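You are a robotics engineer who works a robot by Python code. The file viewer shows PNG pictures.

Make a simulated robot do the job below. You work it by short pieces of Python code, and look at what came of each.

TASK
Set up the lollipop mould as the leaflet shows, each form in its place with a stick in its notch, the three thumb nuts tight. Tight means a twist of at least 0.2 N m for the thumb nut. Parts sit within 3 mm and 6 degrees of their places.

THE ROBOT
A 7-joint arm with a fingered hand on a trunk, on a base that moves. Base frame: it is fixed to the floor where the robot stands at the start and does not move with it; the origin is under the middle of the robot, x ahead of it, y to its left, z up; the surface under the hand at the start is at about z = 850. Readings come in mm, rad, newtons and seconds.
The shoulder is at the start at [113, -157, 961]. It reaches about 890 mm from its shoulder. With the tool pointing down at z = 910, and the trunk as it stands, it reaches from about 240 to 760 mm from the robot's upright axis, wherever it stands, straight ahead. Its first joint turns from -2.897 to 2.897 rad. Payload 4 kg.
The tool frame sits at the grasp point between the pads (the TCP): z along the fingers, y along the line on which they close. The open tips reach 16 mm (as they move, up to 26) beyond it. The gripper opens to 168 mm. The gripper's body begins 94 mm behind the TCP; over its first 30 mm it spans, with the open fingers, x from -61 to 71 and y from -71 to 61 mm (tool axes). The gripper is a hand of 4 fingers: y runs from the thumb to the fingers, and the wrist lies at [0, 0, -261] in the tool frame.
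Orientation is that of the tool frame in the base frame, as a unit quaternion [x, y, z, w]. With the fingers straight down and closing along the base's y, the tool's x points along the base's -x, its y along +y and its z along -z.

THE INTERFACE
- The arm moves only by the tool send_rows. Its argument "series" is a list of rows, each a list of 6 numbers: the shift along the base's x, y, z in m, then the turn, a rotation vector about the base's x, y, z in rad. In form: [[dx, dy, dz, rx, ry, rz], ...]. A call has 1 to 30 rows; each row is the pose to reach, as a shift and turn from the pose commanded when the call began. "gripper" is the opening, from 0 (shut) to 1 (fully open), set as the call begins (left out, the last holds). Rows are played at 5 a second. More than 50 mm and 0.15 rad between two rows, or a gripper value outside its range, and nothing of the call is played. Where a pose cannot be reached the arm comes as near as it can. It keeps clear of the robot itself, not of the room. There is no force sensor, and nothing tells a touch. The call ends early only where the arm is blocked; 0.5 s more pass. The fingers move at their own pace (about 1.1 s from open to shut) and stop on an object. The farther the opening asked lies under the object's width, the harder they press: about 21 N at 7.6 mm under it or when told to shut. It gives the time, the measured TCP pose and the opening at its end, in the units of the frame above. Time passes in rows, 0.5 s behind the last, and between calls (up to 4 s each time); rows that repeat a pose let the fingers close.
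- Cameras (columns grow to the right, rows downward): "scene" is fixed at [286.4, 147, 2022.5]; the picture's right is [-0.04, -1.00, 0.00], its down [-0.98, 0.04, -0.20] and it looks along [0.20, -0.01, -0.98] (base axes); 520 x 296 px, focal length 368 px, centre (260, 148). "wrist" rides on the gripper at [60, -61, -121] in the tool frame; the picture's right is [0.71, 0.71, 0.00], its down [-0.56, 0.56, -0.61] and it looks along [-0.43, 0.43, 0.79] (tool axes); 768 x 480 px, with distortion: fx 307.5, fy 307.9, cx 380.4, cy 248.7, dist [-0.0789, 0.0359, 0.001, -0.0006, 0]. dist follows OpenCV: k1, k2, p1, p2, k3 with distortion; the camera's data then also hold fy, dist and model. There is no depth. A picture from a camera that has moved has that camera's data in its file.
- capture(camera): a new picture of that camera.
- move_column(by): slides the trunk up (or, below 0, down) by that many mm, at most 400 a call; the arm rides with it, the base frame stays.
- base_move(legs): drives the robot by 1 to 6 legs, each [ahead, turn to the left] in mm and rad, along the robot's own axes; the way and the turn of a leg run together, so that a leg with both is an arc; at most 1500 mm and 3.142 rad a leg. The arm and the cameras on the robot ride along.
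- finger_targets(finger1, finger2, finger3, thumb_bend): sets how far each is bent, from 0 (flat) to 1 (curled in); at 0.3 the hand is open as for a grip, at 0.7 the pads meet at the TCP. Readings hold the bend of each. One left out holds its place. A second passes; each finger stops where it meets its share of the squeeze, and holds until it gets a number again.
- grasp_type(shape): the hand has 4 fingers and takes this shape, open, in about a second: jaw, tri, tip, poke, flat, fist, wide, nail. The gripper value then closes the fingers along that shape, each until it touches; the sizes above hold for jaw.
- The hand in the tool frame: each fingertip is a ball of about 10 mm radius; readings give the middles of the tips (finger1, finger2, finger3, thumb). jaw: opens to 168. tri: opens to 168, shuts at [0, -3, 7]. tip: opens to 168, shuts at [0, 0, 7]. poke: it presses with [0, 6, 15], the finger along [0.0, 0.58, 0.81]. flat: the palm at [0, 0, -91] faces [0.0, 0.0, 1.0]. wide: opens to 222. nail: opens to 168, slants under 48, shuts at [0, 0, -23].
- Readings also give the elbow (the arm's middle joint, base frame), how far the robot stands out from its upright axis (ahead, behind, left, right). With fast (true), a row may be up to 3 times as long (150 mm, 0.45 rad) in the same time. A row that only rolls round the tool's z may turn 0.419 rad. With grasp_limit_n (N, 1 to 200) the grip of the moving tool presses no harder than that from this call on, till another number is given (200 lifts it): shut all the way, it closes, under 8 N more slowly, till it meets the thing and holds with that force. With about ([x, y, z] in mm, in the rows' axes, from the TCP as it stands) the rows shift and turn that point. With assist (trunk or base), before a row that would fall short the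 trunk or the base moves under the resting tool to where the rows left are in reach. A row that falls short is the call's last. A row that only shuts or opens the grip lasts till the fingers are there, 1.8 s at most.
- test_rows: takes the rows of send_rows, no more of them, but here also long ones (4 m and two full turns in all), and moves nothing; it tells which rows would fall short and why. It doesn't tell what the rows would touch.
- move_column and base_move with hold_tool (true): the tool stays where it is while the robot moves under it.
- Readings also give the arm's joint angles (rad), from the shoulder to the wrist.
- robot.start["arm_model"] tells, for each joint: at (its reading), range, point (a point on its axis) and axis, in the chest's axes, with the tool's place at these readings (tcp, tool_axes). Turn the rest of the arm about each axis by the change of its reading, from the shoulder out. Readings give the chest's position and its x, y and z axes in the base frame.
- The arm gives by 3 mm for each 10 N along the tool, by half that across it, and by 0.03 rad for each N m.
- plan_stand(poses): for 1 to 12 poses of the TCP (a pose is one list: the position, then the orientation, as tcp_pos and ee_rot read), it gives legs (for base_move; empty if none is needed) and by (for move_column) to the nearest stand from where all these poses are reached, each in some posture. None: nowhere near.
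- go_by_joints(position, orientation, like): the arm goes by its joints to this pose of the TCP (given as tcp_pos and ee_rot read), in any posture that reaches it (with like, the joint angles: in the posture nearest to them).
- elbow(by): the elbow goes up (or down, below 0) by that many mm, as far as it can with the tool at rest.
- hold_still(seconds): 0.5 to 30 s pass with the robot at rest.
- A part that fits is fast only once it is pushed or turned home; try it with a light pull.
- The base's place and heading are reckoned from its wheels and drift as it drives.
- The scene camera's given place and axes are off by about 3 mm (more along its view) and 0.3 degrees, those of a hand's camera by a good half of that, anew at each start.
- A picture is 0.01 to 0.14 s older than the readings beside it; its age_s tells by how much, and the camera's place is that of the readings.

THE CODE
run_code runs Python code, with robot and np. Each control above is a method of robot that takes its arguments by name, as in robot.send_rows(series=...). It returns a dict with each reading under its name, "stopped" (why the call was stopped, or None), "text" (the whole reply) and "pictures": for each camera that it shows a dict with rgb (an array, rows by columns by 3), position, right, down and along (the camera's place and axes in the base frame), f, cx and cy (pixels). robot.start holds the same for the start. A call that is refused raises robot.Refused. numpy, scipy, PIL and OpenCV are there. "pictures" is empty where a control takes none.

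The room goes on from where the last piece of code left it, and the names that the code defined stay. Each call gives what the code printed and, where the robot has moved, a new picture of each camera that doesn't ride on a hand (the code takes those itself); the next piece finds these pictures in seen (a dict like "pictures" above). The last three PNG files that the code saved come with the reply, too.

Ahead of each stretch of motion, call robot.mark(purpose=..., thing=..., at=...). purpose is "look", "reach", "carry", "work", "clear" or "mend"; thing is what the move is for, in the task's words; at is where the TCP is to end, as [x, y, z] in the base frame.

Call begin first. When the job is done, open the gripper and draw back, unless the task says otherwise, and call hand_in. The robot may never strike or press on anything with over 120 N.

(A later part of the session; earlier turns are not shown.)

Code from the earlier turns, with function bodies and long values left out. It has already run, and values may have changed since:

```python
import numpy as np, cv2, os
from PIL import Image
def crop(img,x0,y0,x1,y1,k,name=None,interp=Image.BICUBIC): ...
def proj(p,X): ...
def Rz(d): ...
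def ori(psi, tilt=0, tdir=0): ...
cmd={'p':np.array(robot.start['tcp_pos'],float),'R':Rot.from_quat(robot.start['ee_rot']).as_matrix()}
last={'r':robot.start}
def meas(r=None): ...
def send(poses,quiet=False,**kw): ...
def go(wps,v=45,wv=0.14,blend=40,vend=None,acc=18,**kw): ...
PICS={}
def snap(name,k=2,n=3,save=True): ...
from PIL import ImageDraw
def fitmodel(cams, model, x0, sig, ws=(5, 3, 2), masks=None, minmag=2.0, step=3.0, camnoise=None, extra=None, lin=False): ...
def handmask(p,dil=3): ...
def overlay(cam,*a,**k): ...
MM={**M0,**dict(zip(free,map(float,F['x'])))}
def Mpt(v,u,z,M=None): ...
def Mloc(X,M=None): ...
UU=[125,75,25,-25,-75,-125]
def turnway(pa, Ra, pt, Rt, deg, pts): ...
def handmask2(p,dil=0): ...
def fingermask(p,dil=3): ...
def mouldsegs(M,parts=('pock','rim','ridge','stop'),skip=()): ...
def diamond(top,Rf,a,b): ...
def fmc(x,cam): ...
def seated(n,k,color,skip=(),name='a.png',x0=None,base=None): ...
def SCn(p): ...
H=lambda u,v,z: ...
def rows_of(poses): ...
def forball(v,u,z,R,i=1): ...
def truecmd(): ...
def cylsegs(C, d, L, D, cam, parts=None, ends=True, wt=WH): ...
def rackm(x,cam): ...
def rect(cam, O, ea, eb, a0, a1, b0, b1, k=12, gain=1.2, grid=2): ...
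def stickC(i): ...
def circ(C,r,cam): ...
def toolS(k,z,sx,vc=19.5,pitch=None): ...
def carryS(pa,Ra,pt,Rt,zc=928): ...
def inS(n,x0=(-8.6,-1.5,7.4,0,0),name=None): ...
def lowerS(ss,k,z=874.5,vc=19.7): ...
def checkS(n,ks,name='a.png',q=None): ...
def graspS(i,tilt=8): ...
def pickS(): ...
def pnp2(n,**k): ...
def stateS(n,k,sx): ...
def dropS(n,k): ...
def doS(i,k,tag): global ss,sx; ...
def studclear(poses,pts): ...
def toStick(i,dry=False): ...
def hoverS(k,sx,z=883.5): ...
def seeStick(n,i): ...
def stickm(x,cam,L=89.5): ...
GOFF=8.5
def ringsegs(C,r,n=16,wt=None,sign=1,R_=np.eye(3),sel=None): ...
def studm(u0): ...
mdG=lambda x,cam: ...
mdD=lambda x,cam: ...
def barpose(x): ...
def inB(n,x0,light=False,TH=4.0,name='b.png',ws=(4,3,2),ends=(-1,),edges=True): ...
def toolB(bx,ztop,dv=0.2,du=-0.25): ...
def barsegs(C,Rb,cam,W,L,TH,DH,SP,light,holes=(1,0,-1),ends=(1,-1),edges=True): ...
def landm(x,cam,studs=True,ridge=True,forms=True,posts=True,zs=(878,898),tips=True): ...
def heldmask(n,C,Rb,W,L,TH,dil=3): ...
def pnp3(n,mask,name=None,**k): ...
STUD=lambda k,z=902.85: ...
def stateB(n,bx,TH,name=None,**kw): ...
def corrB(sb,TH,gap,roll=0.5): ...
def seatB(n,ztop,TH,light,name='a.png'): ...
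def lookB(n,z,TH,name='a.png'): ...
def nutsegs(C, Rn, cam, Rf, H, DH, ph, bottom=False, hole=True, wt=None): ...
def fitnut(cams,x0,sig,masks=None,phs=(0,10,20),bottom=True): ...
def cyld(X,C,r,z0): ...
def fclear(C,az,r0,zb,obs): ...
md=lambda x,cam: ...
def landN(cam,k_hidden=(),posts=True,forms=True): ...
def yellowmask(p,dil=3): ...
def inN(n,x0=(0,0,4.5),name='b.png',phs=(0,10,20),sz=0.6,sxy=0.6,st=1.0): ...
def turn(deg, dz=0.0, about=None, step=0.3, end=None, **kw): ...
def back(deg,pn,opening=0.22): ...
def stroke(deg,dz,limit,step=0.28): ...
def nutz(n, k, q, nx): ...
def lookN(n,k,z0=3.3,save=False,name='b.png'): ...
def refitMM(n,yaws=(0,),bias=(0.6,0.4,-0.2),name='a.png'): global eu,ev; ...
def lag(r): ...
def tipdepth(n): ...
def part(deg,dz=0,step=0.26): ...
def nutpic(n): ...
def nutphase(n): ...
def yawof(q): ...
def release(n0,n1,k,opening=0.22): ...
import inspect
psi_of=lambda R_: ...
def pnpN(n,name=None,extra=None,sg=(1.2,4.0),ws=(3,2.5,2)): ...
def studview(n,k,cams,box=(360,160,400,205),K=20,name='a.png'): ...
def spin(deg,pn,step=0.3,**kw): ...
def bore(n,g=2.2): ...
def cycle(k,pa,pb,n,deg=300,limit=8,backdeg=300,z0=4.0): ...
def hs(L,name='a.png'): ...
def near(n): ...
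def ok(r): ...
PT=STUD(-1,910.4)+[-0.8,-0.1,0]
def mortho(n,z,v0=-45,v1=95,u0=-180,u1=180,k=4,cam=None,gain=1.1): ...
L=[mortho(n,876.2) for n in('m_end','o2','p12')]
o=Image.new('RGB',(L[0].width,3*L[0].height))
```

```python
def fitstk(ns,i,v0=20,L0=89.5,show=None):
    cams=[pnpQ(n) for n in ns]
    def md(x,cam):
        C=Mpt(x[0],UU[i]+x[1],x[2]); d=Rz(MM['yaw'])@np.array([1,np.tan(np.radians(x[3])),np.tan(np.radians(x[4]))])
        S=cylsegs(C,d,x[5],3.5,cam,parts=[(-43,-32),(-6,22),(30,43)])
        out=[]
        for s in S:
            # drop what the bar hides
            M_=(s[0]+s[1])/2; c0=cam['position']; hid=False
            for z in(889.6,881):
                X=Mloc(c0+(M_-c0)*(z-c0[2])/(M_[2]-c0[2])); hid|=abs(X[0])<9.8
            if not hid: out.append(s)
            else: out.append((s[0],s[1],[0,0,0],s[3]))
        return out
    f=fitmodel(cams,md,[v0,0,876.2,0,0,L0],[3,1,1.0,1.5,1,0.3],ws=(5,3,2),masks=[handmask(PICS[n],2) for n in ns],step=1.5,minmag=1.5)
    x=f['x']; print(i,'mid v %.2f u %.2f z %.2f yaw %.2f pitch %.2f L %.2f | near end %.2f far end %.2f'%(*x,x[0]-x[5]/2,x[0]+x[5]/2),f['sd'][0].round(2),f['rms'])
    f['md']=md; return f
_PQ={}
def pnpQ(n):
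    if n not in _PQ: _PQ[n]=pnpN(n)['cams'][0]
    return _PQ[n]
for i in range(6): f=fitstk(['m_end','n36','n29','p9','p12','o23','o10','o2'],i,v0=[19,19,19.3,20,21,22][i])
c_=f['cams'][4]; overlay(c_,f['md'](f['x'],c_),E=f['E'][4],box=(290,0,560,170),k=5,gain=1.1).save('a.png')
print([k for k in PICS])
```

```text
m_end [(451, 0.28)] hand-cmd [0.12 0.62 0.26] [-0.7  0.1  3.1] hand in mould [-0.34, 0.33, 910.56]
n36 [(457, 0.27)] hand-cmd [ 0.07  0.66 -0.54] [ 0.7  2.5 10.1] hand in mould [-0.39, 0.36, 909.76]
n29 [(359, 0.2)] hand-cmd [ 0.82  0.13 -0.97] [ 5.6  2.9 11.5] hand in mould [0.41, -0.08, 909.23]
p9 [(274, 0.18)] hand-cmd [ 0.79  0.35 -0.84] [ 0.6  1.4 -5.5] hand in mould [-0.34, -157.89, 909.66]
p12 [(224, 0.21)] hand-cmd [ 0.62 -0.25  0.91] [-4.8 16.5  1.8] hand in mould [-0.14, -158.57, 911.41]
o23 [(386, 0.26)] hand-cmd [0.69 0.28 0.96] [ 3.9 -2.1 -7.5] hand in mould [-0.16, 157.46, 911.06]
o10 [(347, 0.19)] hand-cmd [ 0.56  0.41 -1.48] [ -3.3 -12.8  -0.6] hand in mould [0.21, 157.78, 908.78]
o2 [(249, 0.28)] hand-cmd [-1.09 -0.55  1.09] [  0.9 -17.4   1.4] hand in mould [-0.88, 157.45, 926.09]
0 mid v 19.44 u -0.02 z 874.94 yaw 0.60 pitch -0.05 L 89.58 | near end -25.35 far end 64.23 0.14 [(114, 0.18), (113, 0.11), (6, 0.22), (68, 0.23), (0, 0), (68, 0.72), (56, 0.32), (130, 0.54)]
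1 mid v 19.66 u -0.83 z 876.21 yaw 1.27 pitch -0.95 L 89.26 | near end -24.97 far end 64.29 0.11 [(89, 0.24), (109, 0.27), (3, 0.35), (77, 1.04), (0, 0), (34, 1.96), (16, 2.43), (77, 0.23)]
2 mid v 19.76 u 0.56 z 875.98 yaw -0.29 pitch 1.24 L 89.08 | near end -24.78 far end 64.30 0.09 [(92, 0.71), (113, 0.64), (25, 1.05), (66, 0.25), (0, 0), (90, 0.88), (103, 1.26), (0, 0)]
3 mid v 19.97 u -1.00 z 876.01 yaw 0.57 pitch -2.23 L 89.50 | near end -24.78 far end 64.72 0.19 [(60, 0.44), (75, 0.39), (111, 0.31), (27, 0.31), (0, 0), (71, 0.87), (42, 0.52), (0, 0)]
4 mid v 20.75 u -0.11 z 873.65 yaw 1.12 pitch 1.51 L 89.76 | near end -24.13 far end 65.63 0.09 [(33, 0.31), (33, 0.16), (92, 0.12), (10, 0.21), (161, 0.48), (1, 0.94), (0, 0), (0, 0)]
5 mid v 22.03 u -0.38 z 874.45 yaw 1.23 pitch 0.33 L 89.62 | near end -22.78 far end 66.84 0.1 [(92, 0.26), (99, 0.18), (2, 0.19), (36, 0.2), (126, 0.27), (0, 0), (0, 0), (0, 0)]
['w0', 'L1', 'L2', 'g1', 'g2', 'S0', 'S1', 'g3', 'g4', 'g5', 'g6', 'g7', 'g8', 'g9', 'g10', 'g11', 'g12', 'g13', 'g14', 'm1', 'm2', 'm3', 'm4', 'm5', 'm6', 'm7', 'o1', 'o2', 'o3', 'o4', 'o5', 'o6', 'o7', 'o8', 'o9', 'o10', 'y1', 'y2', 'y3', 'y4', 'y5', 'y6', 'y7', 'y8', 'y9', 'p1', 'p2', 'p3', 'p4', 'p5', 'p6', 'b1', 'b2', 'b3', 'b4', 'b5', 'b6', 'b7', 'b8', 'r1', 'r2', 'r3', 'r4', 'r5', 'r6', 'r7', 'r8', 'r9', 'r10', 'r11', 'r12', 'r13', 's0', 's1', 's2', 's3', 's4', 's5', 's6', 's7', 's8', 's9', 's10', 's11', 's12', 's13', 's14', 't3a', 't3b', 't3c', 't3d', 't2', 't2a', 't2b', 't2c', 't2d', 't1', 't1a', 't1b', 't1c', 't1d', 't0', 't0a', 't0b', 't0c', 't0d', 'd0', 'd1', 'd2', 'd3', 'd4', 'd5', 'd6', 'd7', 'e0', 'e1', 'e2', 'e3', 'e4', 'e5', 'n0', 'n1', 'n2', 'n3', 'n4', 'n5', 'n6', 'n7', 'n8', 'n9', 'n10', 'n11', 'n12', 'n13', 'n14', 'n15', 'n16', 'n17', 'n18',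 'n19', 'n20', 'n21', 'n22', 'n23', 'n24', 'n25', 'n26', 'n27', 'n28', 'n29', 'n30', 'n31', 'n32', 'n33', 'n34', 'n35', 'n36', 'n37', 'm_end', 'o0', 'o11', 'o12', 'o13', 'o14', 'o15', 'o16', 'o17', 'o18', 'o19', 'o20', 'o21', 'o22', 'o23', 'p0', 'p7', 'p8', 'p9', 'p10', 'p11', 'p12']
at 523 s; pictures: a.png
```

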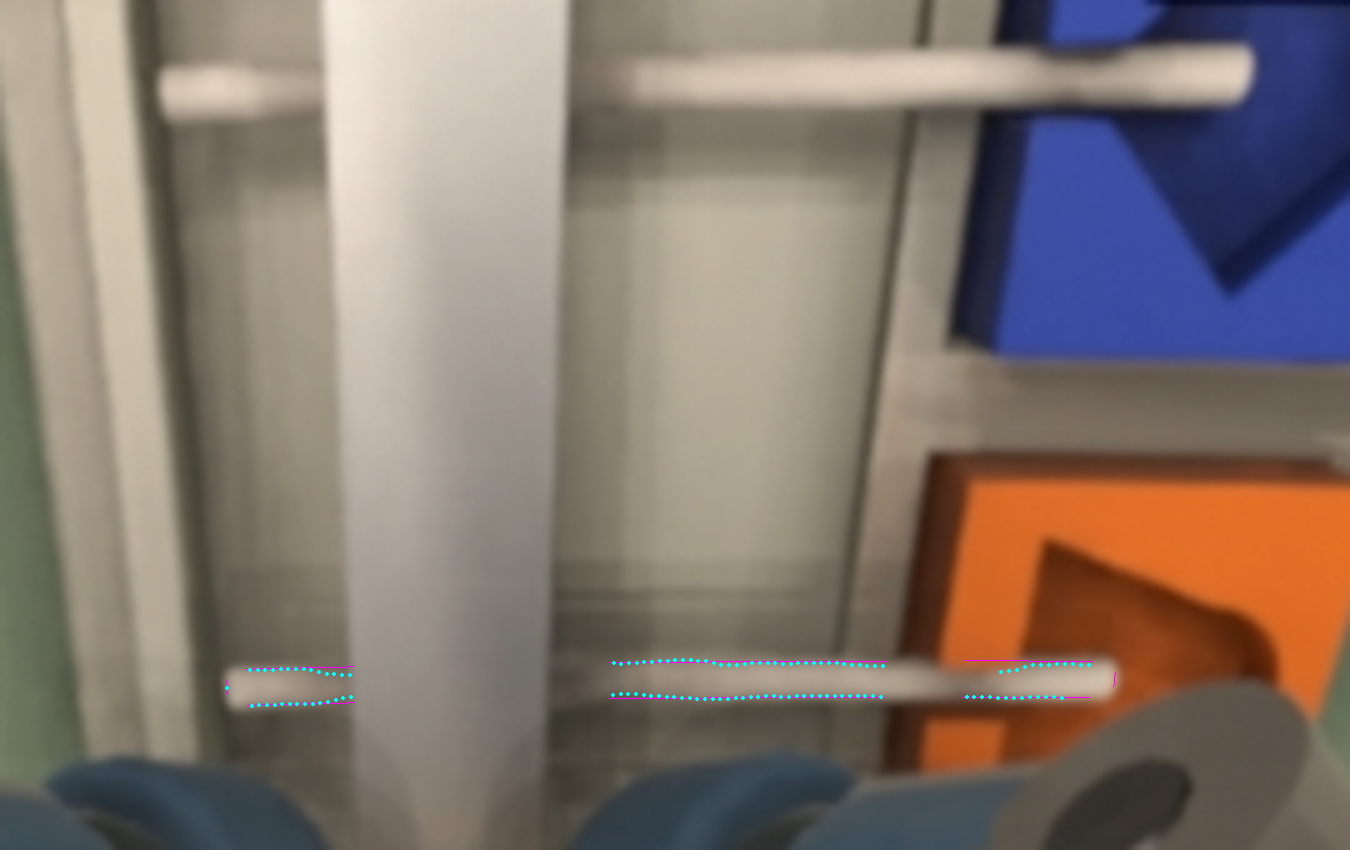

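```python
for n in ['s3','s4','s5','s6','s7','s8','s9','t0','t0a','t0b','t0c','t0d']:
    p=PICS[n]; R_=p['cmd'][1]; print(n,p['cmd'][0].round(1),round(psi_of(R_),1),R_[:,2].round(2),p['tips'])
print(GOFF)
hs([Image.fromarray(PICS[n]['rgb']) for n in('t0c','t0d')])
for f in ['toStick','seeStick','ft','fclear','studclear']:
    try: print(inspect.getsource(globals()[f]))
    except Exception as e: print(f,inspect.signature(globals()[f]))
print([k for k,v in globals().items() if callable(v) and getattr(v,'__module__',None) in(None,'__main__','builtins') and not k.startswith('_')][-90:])
```

```text
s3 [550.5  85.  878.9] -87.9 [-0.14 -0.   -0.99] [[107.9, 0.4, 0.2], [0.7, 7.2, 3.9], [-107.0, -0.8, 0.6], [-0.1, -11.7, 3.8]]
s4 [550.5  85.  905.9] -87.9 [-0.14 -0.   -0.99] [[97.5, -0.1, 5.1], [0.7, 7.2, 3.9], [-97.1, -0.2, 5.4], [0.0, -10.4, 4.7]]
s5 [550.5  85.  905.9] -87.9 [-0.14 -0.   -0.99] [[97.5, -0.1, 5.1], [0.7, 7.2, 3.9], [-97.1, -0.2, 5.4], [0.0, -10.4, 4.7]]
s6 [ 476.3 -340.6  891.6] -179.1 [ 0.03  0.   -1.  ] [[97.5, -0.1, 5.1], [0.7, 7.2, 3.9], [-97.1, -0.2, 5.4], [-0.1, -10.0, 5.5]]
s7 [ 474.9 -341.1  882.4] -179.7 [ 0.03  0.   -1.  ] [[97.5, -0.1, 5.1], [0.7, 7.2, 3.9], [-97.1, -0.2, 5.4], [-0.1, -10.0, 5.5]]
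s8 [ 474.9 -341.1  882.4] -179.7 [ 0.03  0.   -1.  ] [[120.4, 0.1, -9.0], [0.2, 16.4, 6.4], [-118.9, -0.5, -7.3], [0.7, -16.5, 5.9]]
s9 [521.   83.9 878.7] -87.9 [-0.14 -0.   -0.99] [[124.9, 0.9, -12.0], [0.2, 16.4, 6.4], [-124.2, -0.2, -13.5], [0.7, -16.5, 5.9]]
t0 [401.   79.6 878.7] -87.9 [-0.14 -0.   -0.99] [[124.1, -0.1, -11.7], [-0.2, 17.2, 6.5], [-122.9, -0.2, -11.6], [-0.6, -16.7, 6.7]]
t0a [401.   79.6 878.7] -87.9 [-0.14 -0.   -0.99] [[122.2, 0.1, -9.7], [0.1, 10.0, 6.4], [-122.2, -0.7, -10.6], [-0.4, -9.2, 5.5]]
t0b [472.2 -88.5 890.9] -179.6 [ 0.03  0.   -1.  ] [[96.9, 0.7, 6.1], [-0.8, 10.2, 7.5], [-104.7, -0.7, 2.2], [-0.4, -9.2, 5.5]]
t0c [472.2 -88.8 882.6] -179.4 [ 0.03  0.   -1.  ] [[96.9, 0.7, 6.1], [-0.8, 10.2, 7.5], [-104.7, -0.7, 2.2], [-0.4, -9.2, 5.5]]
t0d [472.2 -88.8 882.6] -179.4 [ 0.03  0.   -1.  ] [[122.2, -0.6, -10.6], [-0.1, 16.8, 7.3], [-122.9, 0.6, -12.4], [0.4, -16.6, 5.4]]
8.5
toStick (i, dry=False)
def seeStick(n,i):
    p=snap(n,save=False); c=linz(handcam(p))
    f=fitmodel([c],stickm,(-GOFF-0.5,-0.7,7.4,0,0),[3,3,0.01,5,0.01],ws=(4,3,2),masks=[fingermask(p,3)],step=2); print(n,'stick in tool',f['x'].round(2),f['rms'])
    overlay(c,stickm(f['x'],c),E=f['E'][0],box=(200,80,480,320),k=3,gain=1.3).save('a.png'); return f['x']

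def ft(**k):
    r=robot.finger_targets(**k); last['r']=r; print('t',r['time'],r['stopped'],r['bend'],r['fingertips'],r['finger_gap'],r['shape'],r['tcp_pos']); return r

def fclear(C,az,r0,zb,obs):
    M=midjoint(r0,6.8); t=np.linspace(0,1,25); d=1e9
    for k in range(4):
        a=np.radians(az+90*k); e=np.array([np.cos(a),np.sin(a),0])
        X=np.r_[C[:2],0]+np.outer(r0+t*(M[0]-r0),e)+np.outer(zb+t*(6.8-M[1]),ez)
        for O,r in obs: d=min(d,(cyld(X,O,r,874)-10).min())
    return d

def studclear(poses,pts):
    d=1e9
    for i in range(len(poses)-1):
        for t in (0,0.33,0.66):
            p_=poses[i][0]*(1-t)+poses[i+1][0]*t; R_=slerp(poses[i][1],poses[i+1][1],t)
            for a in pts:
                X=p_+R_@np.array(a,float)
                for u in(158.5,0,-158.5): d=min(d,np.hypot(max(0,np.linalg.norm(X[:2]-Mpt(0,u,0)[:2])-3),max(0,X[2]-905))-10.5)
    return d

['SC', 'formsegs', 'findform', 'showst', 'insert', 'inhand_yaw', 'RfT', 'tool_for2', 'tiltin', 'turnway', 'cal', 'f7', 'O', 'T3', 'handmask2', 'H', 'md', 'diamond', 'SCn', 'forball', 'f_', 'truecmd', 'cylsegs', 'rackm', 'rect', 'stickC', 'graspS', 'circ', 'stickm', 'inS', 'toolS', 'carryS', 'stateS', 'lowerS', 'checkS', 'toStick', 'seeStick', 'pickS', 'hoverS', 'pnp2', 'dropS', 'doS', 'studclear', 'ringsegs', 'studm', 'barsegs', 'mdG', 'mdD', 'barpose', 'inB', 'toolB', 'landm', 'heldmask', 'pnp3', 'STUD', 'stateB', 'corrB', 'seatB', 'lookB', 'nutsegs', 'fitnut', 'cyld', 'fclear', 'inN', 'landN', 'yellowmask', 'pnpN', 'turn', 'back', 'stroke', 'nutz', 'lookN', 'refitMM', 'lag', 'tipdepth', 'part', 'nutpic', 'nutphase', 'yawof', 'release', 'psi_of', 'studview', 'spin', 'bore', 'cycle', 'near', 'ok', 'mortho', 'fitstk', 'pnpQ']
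at 523 s; pictures: a.png
```

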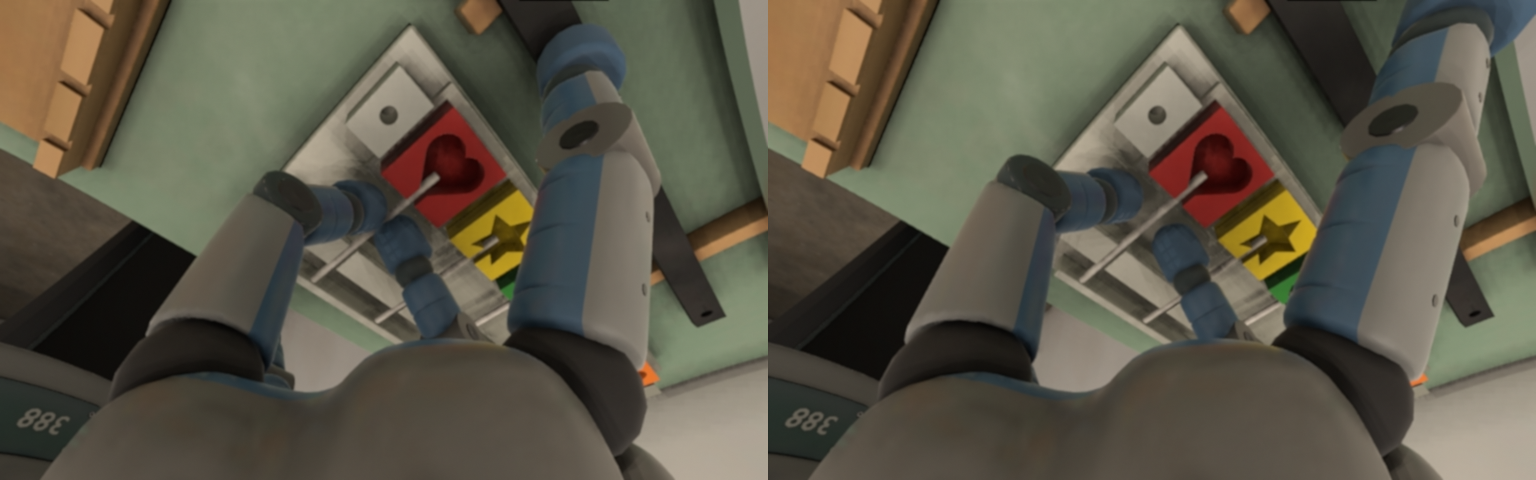

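```python
G5=Mpt(31,UU[5]-0.2,882.8); RS=ori(-180+MM['yaw'])
robot.mark(purpose='mend',thing='stick of the orange form, back to the stop rail',at=[float(x) for x in G5])
pa=cmd['p'].copy(); Ra=cmd['R'].copy(); tgt=G5+[-0.8,1.0,52]
r=go(turnway(pa,Ra,tgt,RS,-180+MM['yaw']-psi_of(Ra),[(0.0,pa+[0,0,22]),(1,tgt)]),v=30,wv=0.147,blend=10)
r=robot.grasp_type(shape='tip'); last['r']=r; print(r['stopped'],r['fingertips'],r['tcp_pos'])
r=send([(cmd['p'].copy(),cmd['R'])]*2,gripper=0.085); print(r['fingertips'])
p=snap('q0'); q=pnpN('q0')
```

```text
t 525.0 stop None tcp [ 461.2 -338.7  934.8] err [-0.4 -0.2  0. ] [4.1 1.8 2.8] gap 36.2 q [ 0.64  0.08  0.27  1.94 -0.    0.93  0.98] chest [-3.8, -14.1, 1097.8]
None [[114.2, 0.5, -5.2], [-0.1, 90.9, 7.0], [-113.9, -0.4, -3.8], [-0.2, -93.3, 7.4]] [461.2, -338.6, 934.8]
t 529.4 stop None tcp [ 461.2 -338.6  934.8] err [-0.4 -0.1  0. ] [4.1 1.8 4.8] gap 14.9 q [ 0.64  0.08  0.27  1.94 -0.    0.93  0.98] chest [-3.9, -14.1, 1097.8]
[[119.4, 0.5, -9.4], [0.0, 7.0, 1.3], [-118.4, -0.2, -8.1], [-0.1, -10.5, 3.3]]
q0 [(341, 0.28)] hand-cmd [ 0.67  0.64 -0.37] [4.6 9.5 2.6] hand in mould [30.68, -123.58, 934.43]
at 529 s; pictures: scene, q0.png
```

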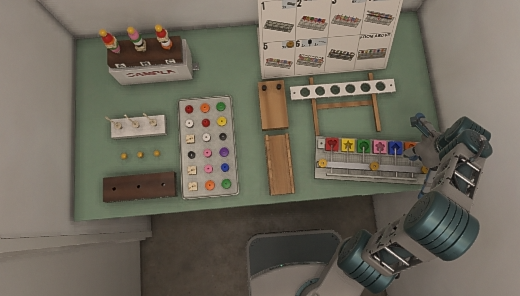

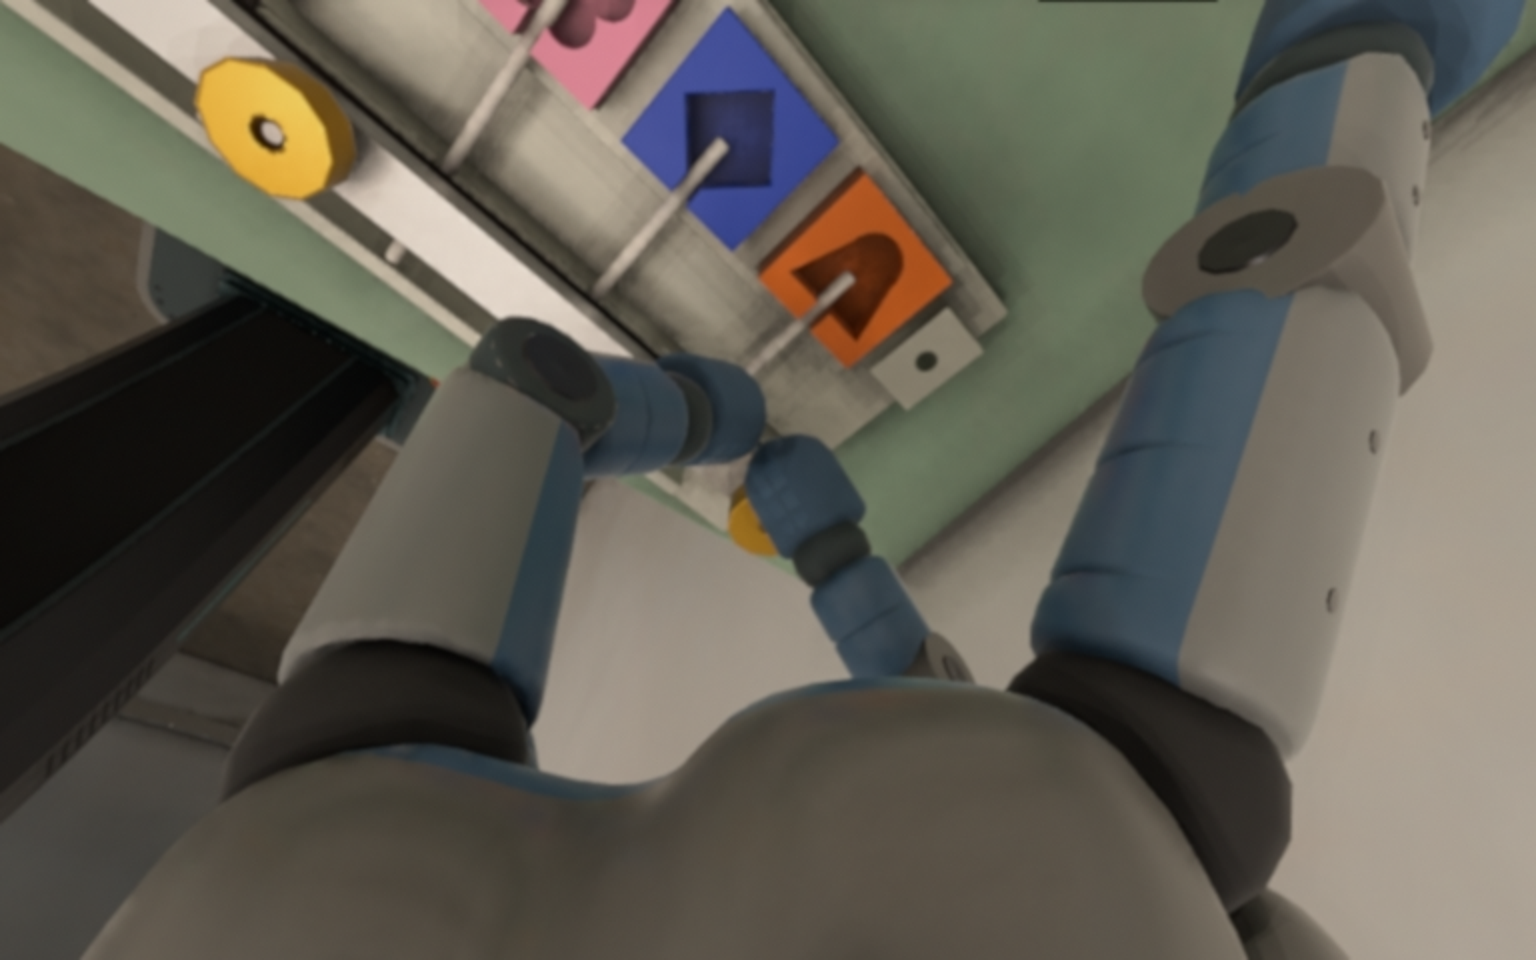

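```python
p=snap('q0b',save=False); hs([crop(PICS[n]['rgb'],300,130,480,300,3) for n in('q0','q0b','t0d')]); print(last['r']['text'])
```

```text
time: 529.4
tcp_pos: [461.2, -338.6, 934.8]
ee_rot: [0.998, -0.055, -0.001, -0.002]
finger_gap: 14.9
shape: tip
bend: [0.09, 0.72, 0.1, 0.67]
fingertips: [[119.4, 0.5, -9.4], [0.0, 7.0, 1.3], [-118.4, -0.2, -8.1], [-0.1, -10.5, 3.3]]
joint angles: [0.644, 0.077, 0.272, 1.943, -0.003, 0.929, 0.979]
elbow: [269.2, -177.7, 1340.4]
joints allow a turn about the tool's z of: [2.094, -4.189]
trunk travel left (down, up): [-580.0, 10.0]
robot x, y, heading: [2.1, -14.9, 0.016]
stands out: [593.0, 255.0, 267.0, 399.0]
chest position: [-3.9, -14.1, 1097.8]
chest axes: [[0.9999, 0.0168, 0.0], [-0.0168, 0.9999, 0.0001], [0.0, -0.0001, 1.0]]
at 529 s; pictures: a.png
```

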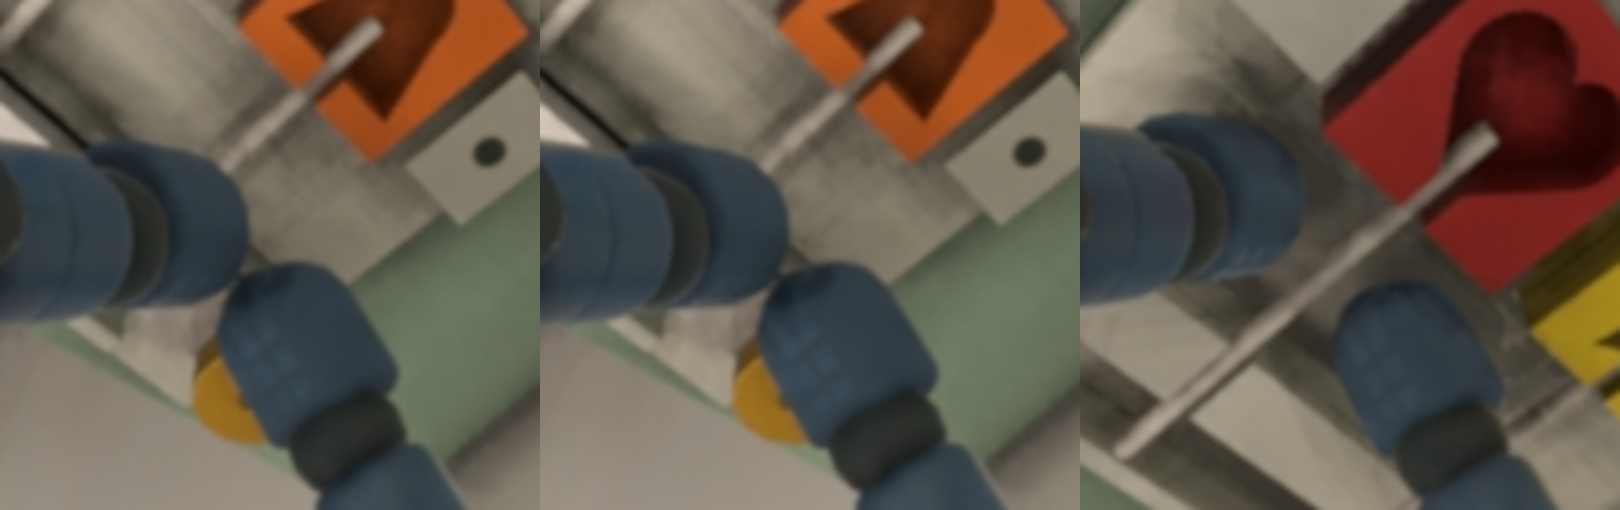

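```python
GC=G5+[-0.7,-0.6,0]
r=go([(GC+[0,0,18],RS)],v=10,vend=3,gripper=0.11); print(r['fingertips'])
p=snap('q1'); q=pnpN('q1')
```

```text
t 530.9 stop None tcp [ 460.7 -339.8  901.3] err [-1.   0.3  0.5] [4.1 1.8 4.8] gap 17.9 q [ 0.64  0.08  0.35  1.97 -0.    0.82  0.97] chest [-3.9, -14.1, 1097.8]
[[124.2, 0.6, -12.4], [-0.8, 18.1, 6.8], [-125.3, 0.1, -13.2], [-0.2, -19.2, 6.9]]
q1 [(362, 0.31)] hand-cmd [ 0.26  0.81 -0.47] [1.4 5.8 4.1] hand in mould [30.54, -125.04, 900.33]
at 531 s; pictures: scene, q1.png
```

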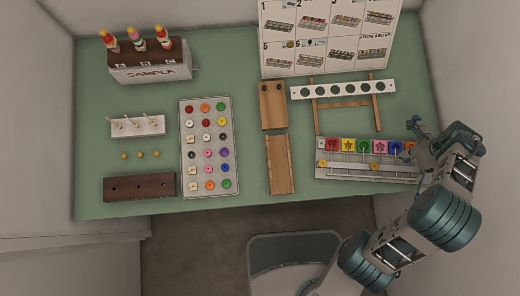

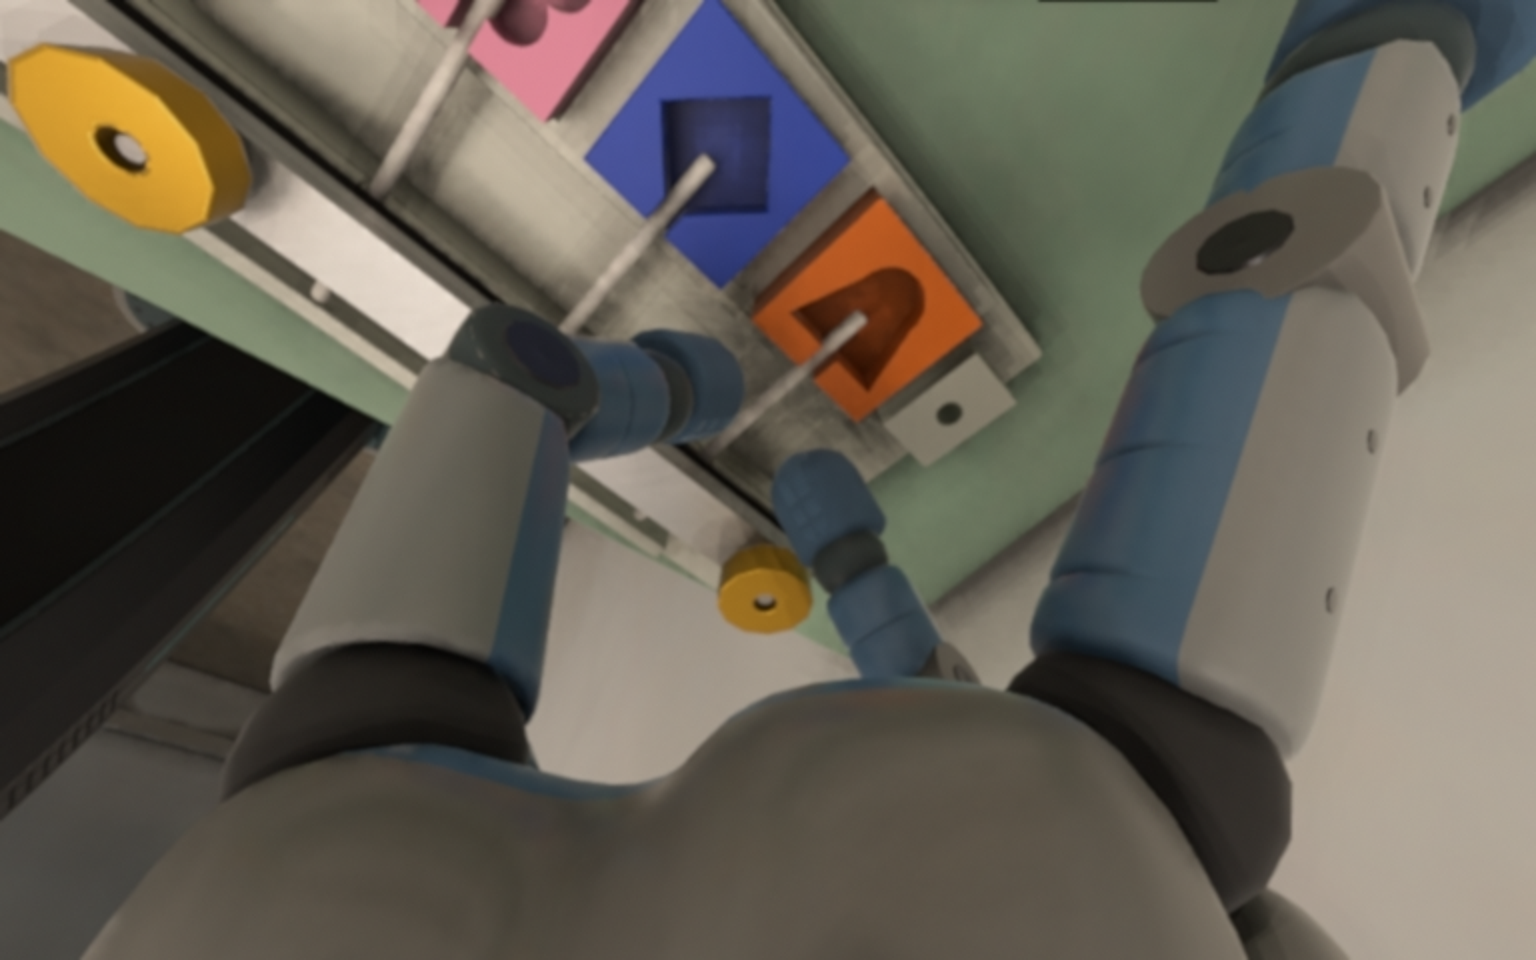

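```python
r=go([(GC+[0.1,0,0.2],RS)],v=8,vend=2); q=pnpN(snap('q2',save=False) and 'q2')
r=stroke(0,0,9); snap('q3',save=False); q=pnpN('q3')
dv=Rz(MM['yaw'])@np.array([1.,0,0])
r=send([(cmd['p']-dv*t,RS) for t in(1,2,3)]); print(r['fingertips']); snap('q4',save=False); q=pnpN('q4')
def mo(n,i): return mortho(n,875.2,v0=-35,v1=95,u0=UU[i]-25,u1=UU[i]+25,k=7)
hs([mo(n,5) for n in('q2','q3','q4')])
```

```text
t 532.0 stop None tcp [ 462.4 -340.8  883.9] err [ 0.6 -0.7  0.9] [4.1 1.8 4.8] gap 17.9 q [ 0.64  0.08  0.39  1.98 -0.    0.77  0.97] chest [-3.8, -14.2, 1097.8]
q2 [(395, 0.27)] hand-cmd [ 0.56  0.09 -0.1 ] [2.2 5.3 5. ] hand in mould [31.02, -125.71, 882.9]
0.7 [[115.1, 0.7, -5.3], [-0.2, 9.1, 5.6], [-114.6, -0.3, -5.4], [0.5, -8.2, 6.1]]
q3 [(405, 0.24)] hand-cmd [ 0.44  0.16 -0.21] [2.4 3.4 4.1] hand in mould [30.89, -125.66, 882.79]
t 534.3 stop None tcp [ 459.5 -339.9  882.6] err [ 0.7 -0.1 -0.4] [4.1 1.8 4.8] gap 0.3 q [ 0.64  0.09  0.38  2.   -0.    0.77  0.97] chest [-3.9, -14.1, 1097.8]
[[107.2, 1.2, -0.3], [-0.2, 9.1, 5.6], [-98.1, 0.2, 3.7], [0.5, -8.2, 6.1]]
q4 [(435, 0.25)] hand-cmd [ 0.82  0.09 -0.48] [0.5 4.5 6. ] hand in mould [28.28, -125.69, 882.52]
q2 [(395, 0.27)] hand-cmd [ 0.56  0.09 -0.1 ] [2.2 5.3 5. ] hand in mould [31.02, -125.71, 882.9]
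q3 [(405, 0.24)] hand-cmd [ 0.44  0.16 -0.21] [2.4 3.4 4.1] hand in mould [30.89, -125.66, 882.79]
q4 [(435, 0.25)] hand-cmd [ 0.82  0.09 -0.48] [0.5 4.5 6. ] hand in mould [28.28, -125.69, 882.52]
at 534 s; pictures: scene, a.png
```

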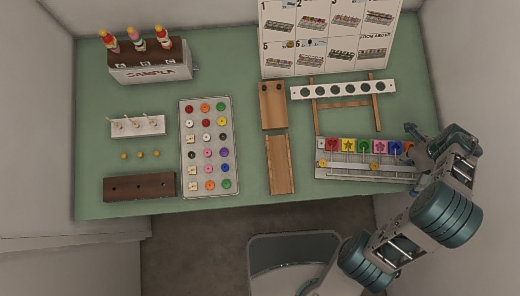

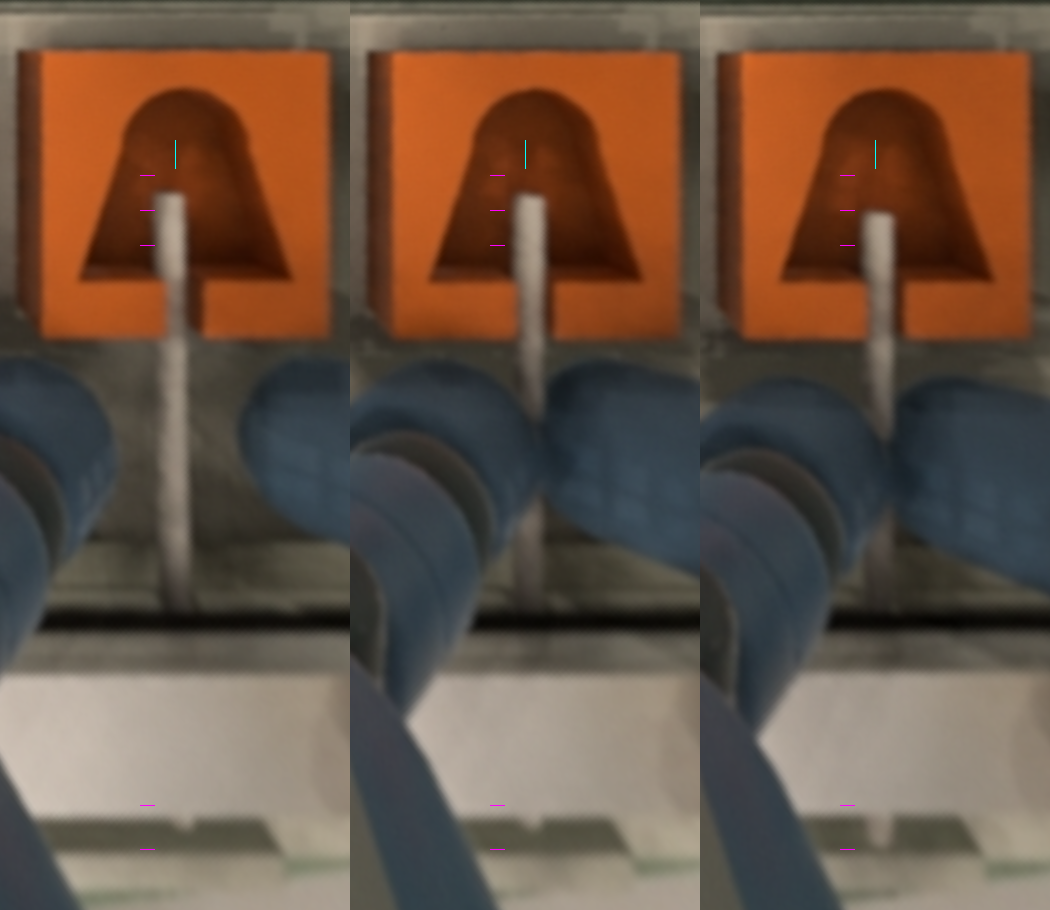

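```python
def mo(n,i): return mortho(n,875.2,v0=-35,v1=95,u0=UU[i]-14,u1=UU[i]+14,k=7,cam=pnpQ(n))
hs([mo('q4',3),mo('q1',3),mo('q4',4),mo('q1',4),mo('p12',4),mo('q4',5),mo('o2',0)])
```

```text
q4 [(435, 0.25)] hand-cmd [ 0.82  0.09 -0.48] [0.5 4.5 6. ] hand in mould [28.28, -125.69, 882.52]
q1 [(362, 0.31)] hand-cmd [ 0.26  0.81 -0.47] [1.4 5.8 4.1] hand in mould [30.54, -125.04, 900.33]
at 534 s; pictures: a.png
```

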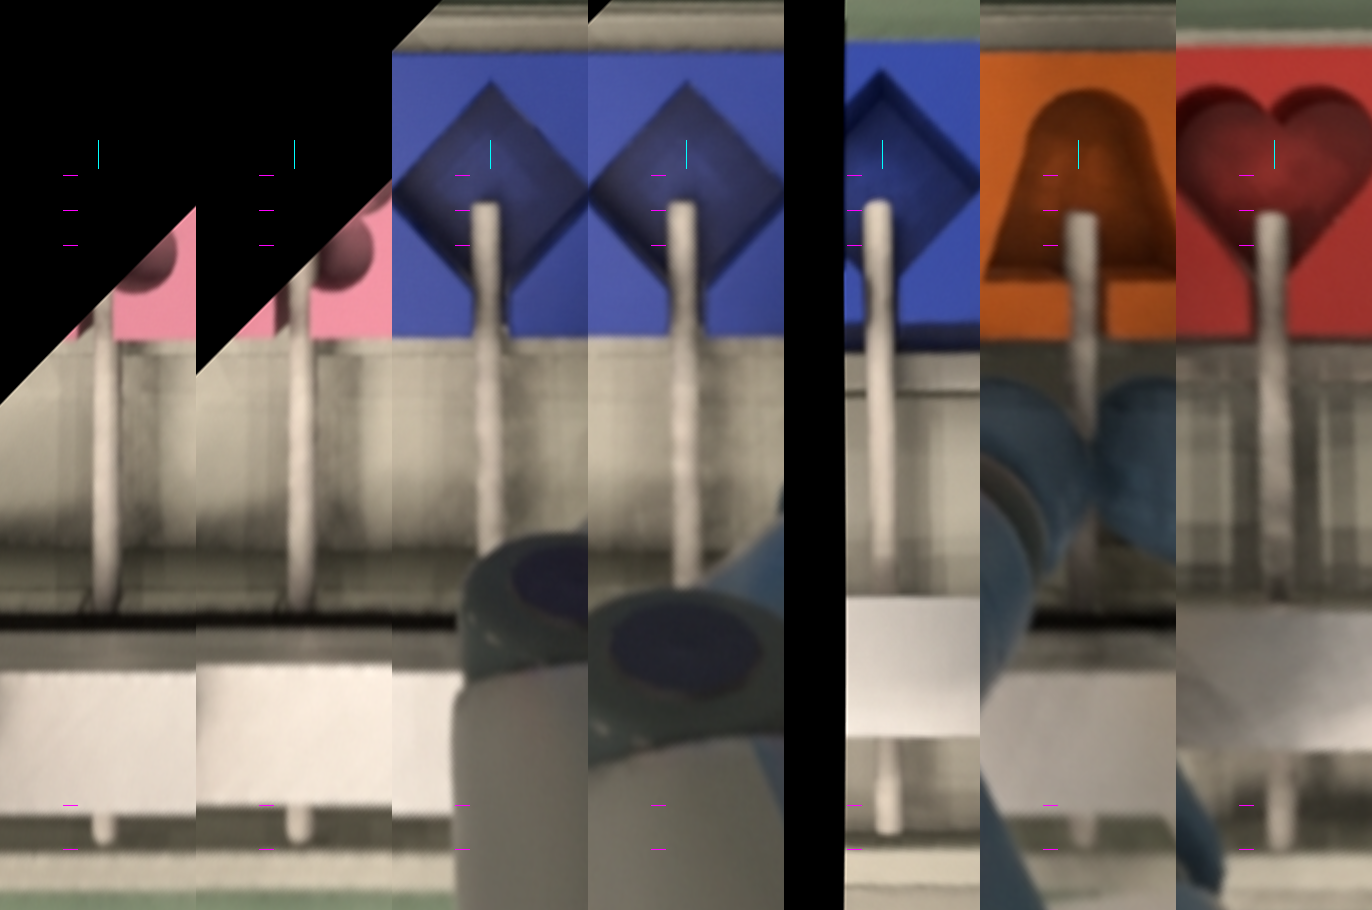

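```python
robot.mark(purpose='clear',thing='stick of the orange form',at=[float(x) for x in cmd['p']+[0,0,45]])
r=send([(cmd['p'].copy(),cmd['R'])],gripper=0.11,quiet=True); print(r['fingertips']); snap('q5',save=False)
PT=STUD(0,910.2)+[-0.6,-0.4,0]
robot.mark(purpose='reach',thing='middle thumb nut',at=[float(x) for x in PT])
r=go([(cmd['p']*[1,1,0]+[0,0,938],cmd['R']),(PT+[0,0,32],ori(-185))],v=40,blend=22,acc=10)
r=robot.grasp_type(shape='jaw'); last['r']=r
r=go([(PT+[0,0,20],ori(-185))],v=4,gripper=0.22); print(r['fingertips'])
snap('q6'); q=pnpN('q6'); hs([mo('q4',5),mo('q5',5)])
```

```text
[[123.3, 0.3, -10.3], [-0.3, 18.3, 6.1], [-122.1, 0.8, -11.1], [-0.3, -19.1, 5.5]]
t 537.8 stop None tcp [ 446.3 -212.5  941.8] err [ 0.8 -0.4 -0.4] [-2.1 -1.9 -2.8] gap 20.5 q [ 0.48  0.02 -0.02  2.29  0.    0.88  1.18] chest [-4.3, -13.6, 1095.8]
t 540.0 stop None tcp [ 444.7 -212.9  930.9] err [-0.8 -0.8  0.7] [ 0.   0.  -2.8] gap 87.5 q [ 0.48  0.02  0.    2.31 -0.    0.84  1.18] chest [-4.3, -13.5, 1095.8]
[[54.7, 0.0, 7.3], [-0.8, 57.3, 7.1], [-57.6, -0.4, 6.6], [-0.3, -50.2, 7.6]]
q6 [(332, 0.12)] hand-cmd [ 0.58  0.21 -0.07] [ 3.7  9.  -3.1] hand in mould [0.2, -0.32, 930.13]
q5 [(424, 0.31)] hand-cmd [ 0.78 -0.06 -0.69] [-1.1  7.3  6.9] hand in mould [28.25, -125.83, 882.31]
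at 541 s; pictures: scene, q6.png, a.png
```

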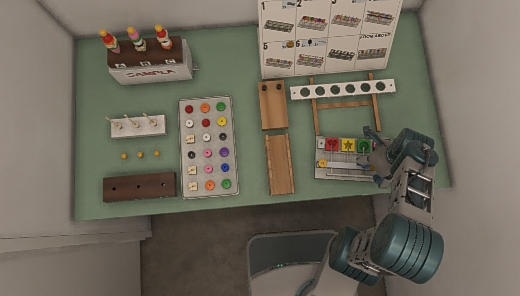

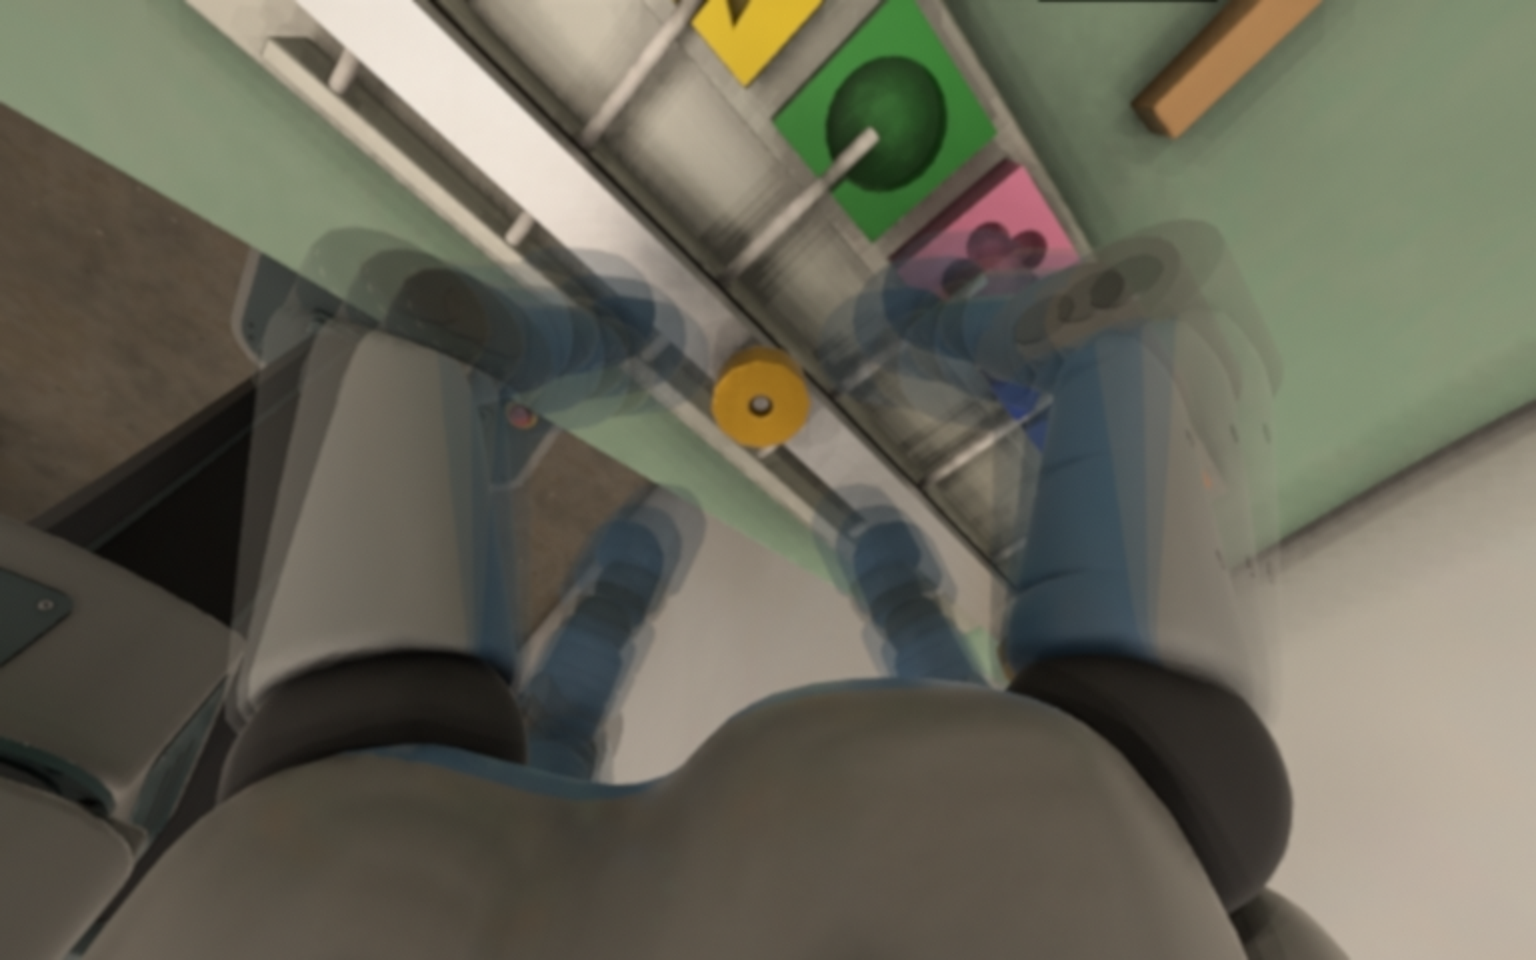

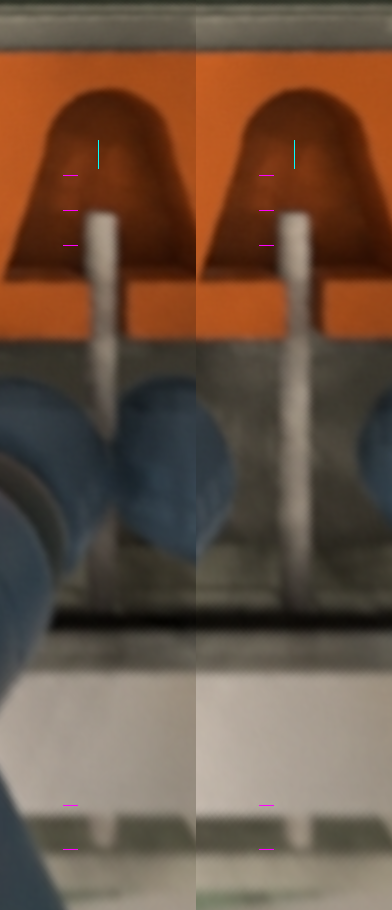

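```python
p=snap('q6b',save=False); d=np.abs(PICS['q6b']['rgb'][130:300,300:460].astype(float)-PICS['n37']['rgb'][130:300,300:460]); fm=fingermask(PICS['q6b'],0); f0=fingermask(PICS['n37'],0)
box=(slice(140,290),slice(290,470)); iou=(fm[box]&f0[box]).sum()/(fm[box]|f0[box]).sum(); print('fingers as at 0.22:',iou)
if iou>0.75:
    r=go([(PT+[-0.1,0.1,0.2],ori(-185))],v=10,vend=2); print(r['fingertips'])
    robot.mark(purpose='work',thing='tighten the middle thumb nut',at=[float(x) for x in PT])
    q,nx=lookN('q7',0,z0=6.5)
    stroke(0,0,21); q,nx=lookN('q8',0,z0=6)
    r=spin(-40,cmd['p']+[0,0,-0.2],step=0.16); q,nx=lookN('q9',0,z0=6)
    hs([near(n) for n in('q7','q8','q9')])
else: Image.fromarray(p['rgb']).save('a.png')
```

```text
fingers as at 0.22: 0.6223312437539747
at 541 s; pictures: a.png
```

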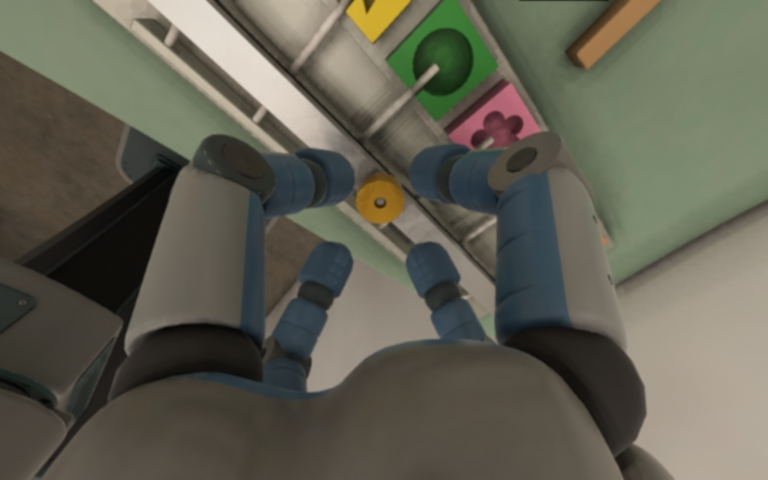

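```python
r=go([(PT+[-0.1,0.1,0.2],ori(-185))],v=7,vend=2); print(r['fingertips'])
q,nx=lookN('q7',0,z0=6.5); T=np.array(r['fingertips']); rr=np.hypot(T[:,0],T[:,1])
if rr.max()<33 and abs(meas(r)[0][2]-cmd['p'][2])<2:
    robot.mark(purpose='work',thing='tighten the middle thumb nut',at=[float(x) for x in PT])
    stroke(0,0,21); q,nx=lookN('q8',0,z0=6)
    r=spin(-40,cmd['p']+[0,0,-0.2],step=0.16); q,nx=lookN('q9',0,z0=6)
    hs([near(n) for n in('q7','q8','q9')])
```

```text
t 541.8 stop None tcp [ 445.9 -213.3  911. ] err [ 0.5 -1.3  0.6] [ 0.   0.  -2.8] gap 38.3 q [ 0.48  0.02  0.06  2.33 -0.    0.76  1.18] chest [-4.2, -13.6, 1095.8]
[[28.3, 0.5, 6.1], [0.0, 28.4, 6.0], [-27.4, 0.3, 5.7], [0.1, -28.0, 6.2]]
q7 nut in hand [0.22, -0.0, 6.22, -0.14, 0.23, 4.56] [0.19, 0.18, 0.41, 0.49, 0.49, 1.25] [(115, 0.1)] 84
q7 [(319, 0.13)] hand-cmd [ 0.95 -0.14 -0.18] [ 2.3 11.3 -2.6] hand in mould [0.5, -0.54, 910.22]
   nut top z, miss (np.float64(903.95), 0.6) phase in room 29.4 in hand 4.6
23.6 [[18.8, 0.6, 5.8], [-0.4, 19.0, 5.6], [-19.2, -0.2, 5.9], [0.6, -19.0, 4.3]]
q8 nut in hand [0.45, -0.25, 5.4, -0.36, -0.29, 24.54] [0.28, 0.28, 0.61, 0.75, 0.83, 3.02] [(55, 0.16)] 31
q8 [(343, 0.16)] hand-cmd [ 0.93  0.06 -0.3 ] [-0.7 10.  -0.9] hand in mould [0.45, -0.34, 910.1]
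   nut top z, miss (np.float64(903.96), 0.43) phase in room 19.5 in hand 24.5
t 544.7 stop None tcp [ 446.  -213.5  909.4] err [ 0.6 -1.5 -0.8] [-2.6 -1.1 10.3] gap 24.4 q [0.36 0.2  0.06 2.33 0.   0.75 1.79] chest [-4.2, -13.7, 1095.8]
lag 10.3 tips r [18.8 19.  19.2 19. ] z [5.8 5.6 5.9 4.3] elbow [253.9, -95.5, 1356.0]
q9 nut in hand [0.12, 0.12, 6.17, -0.15, -0.17, 7.27] [0.37, 0.36, 0.78, 0.86, 0.79, 1.61] [(55, 0.6)] 14
q9 [(452, 0.23)] hand-cmd [ 0.71  0.46 -0.41] [-2.4  0.3 11.1] hand in mould [0.19, 0.03, 909.79]
   nut top z, miss (np.float64(903.61), 0.02) phase in room 22.9 in hand 7.3
at 545 s; pictures: scene, b.png, a.png
```

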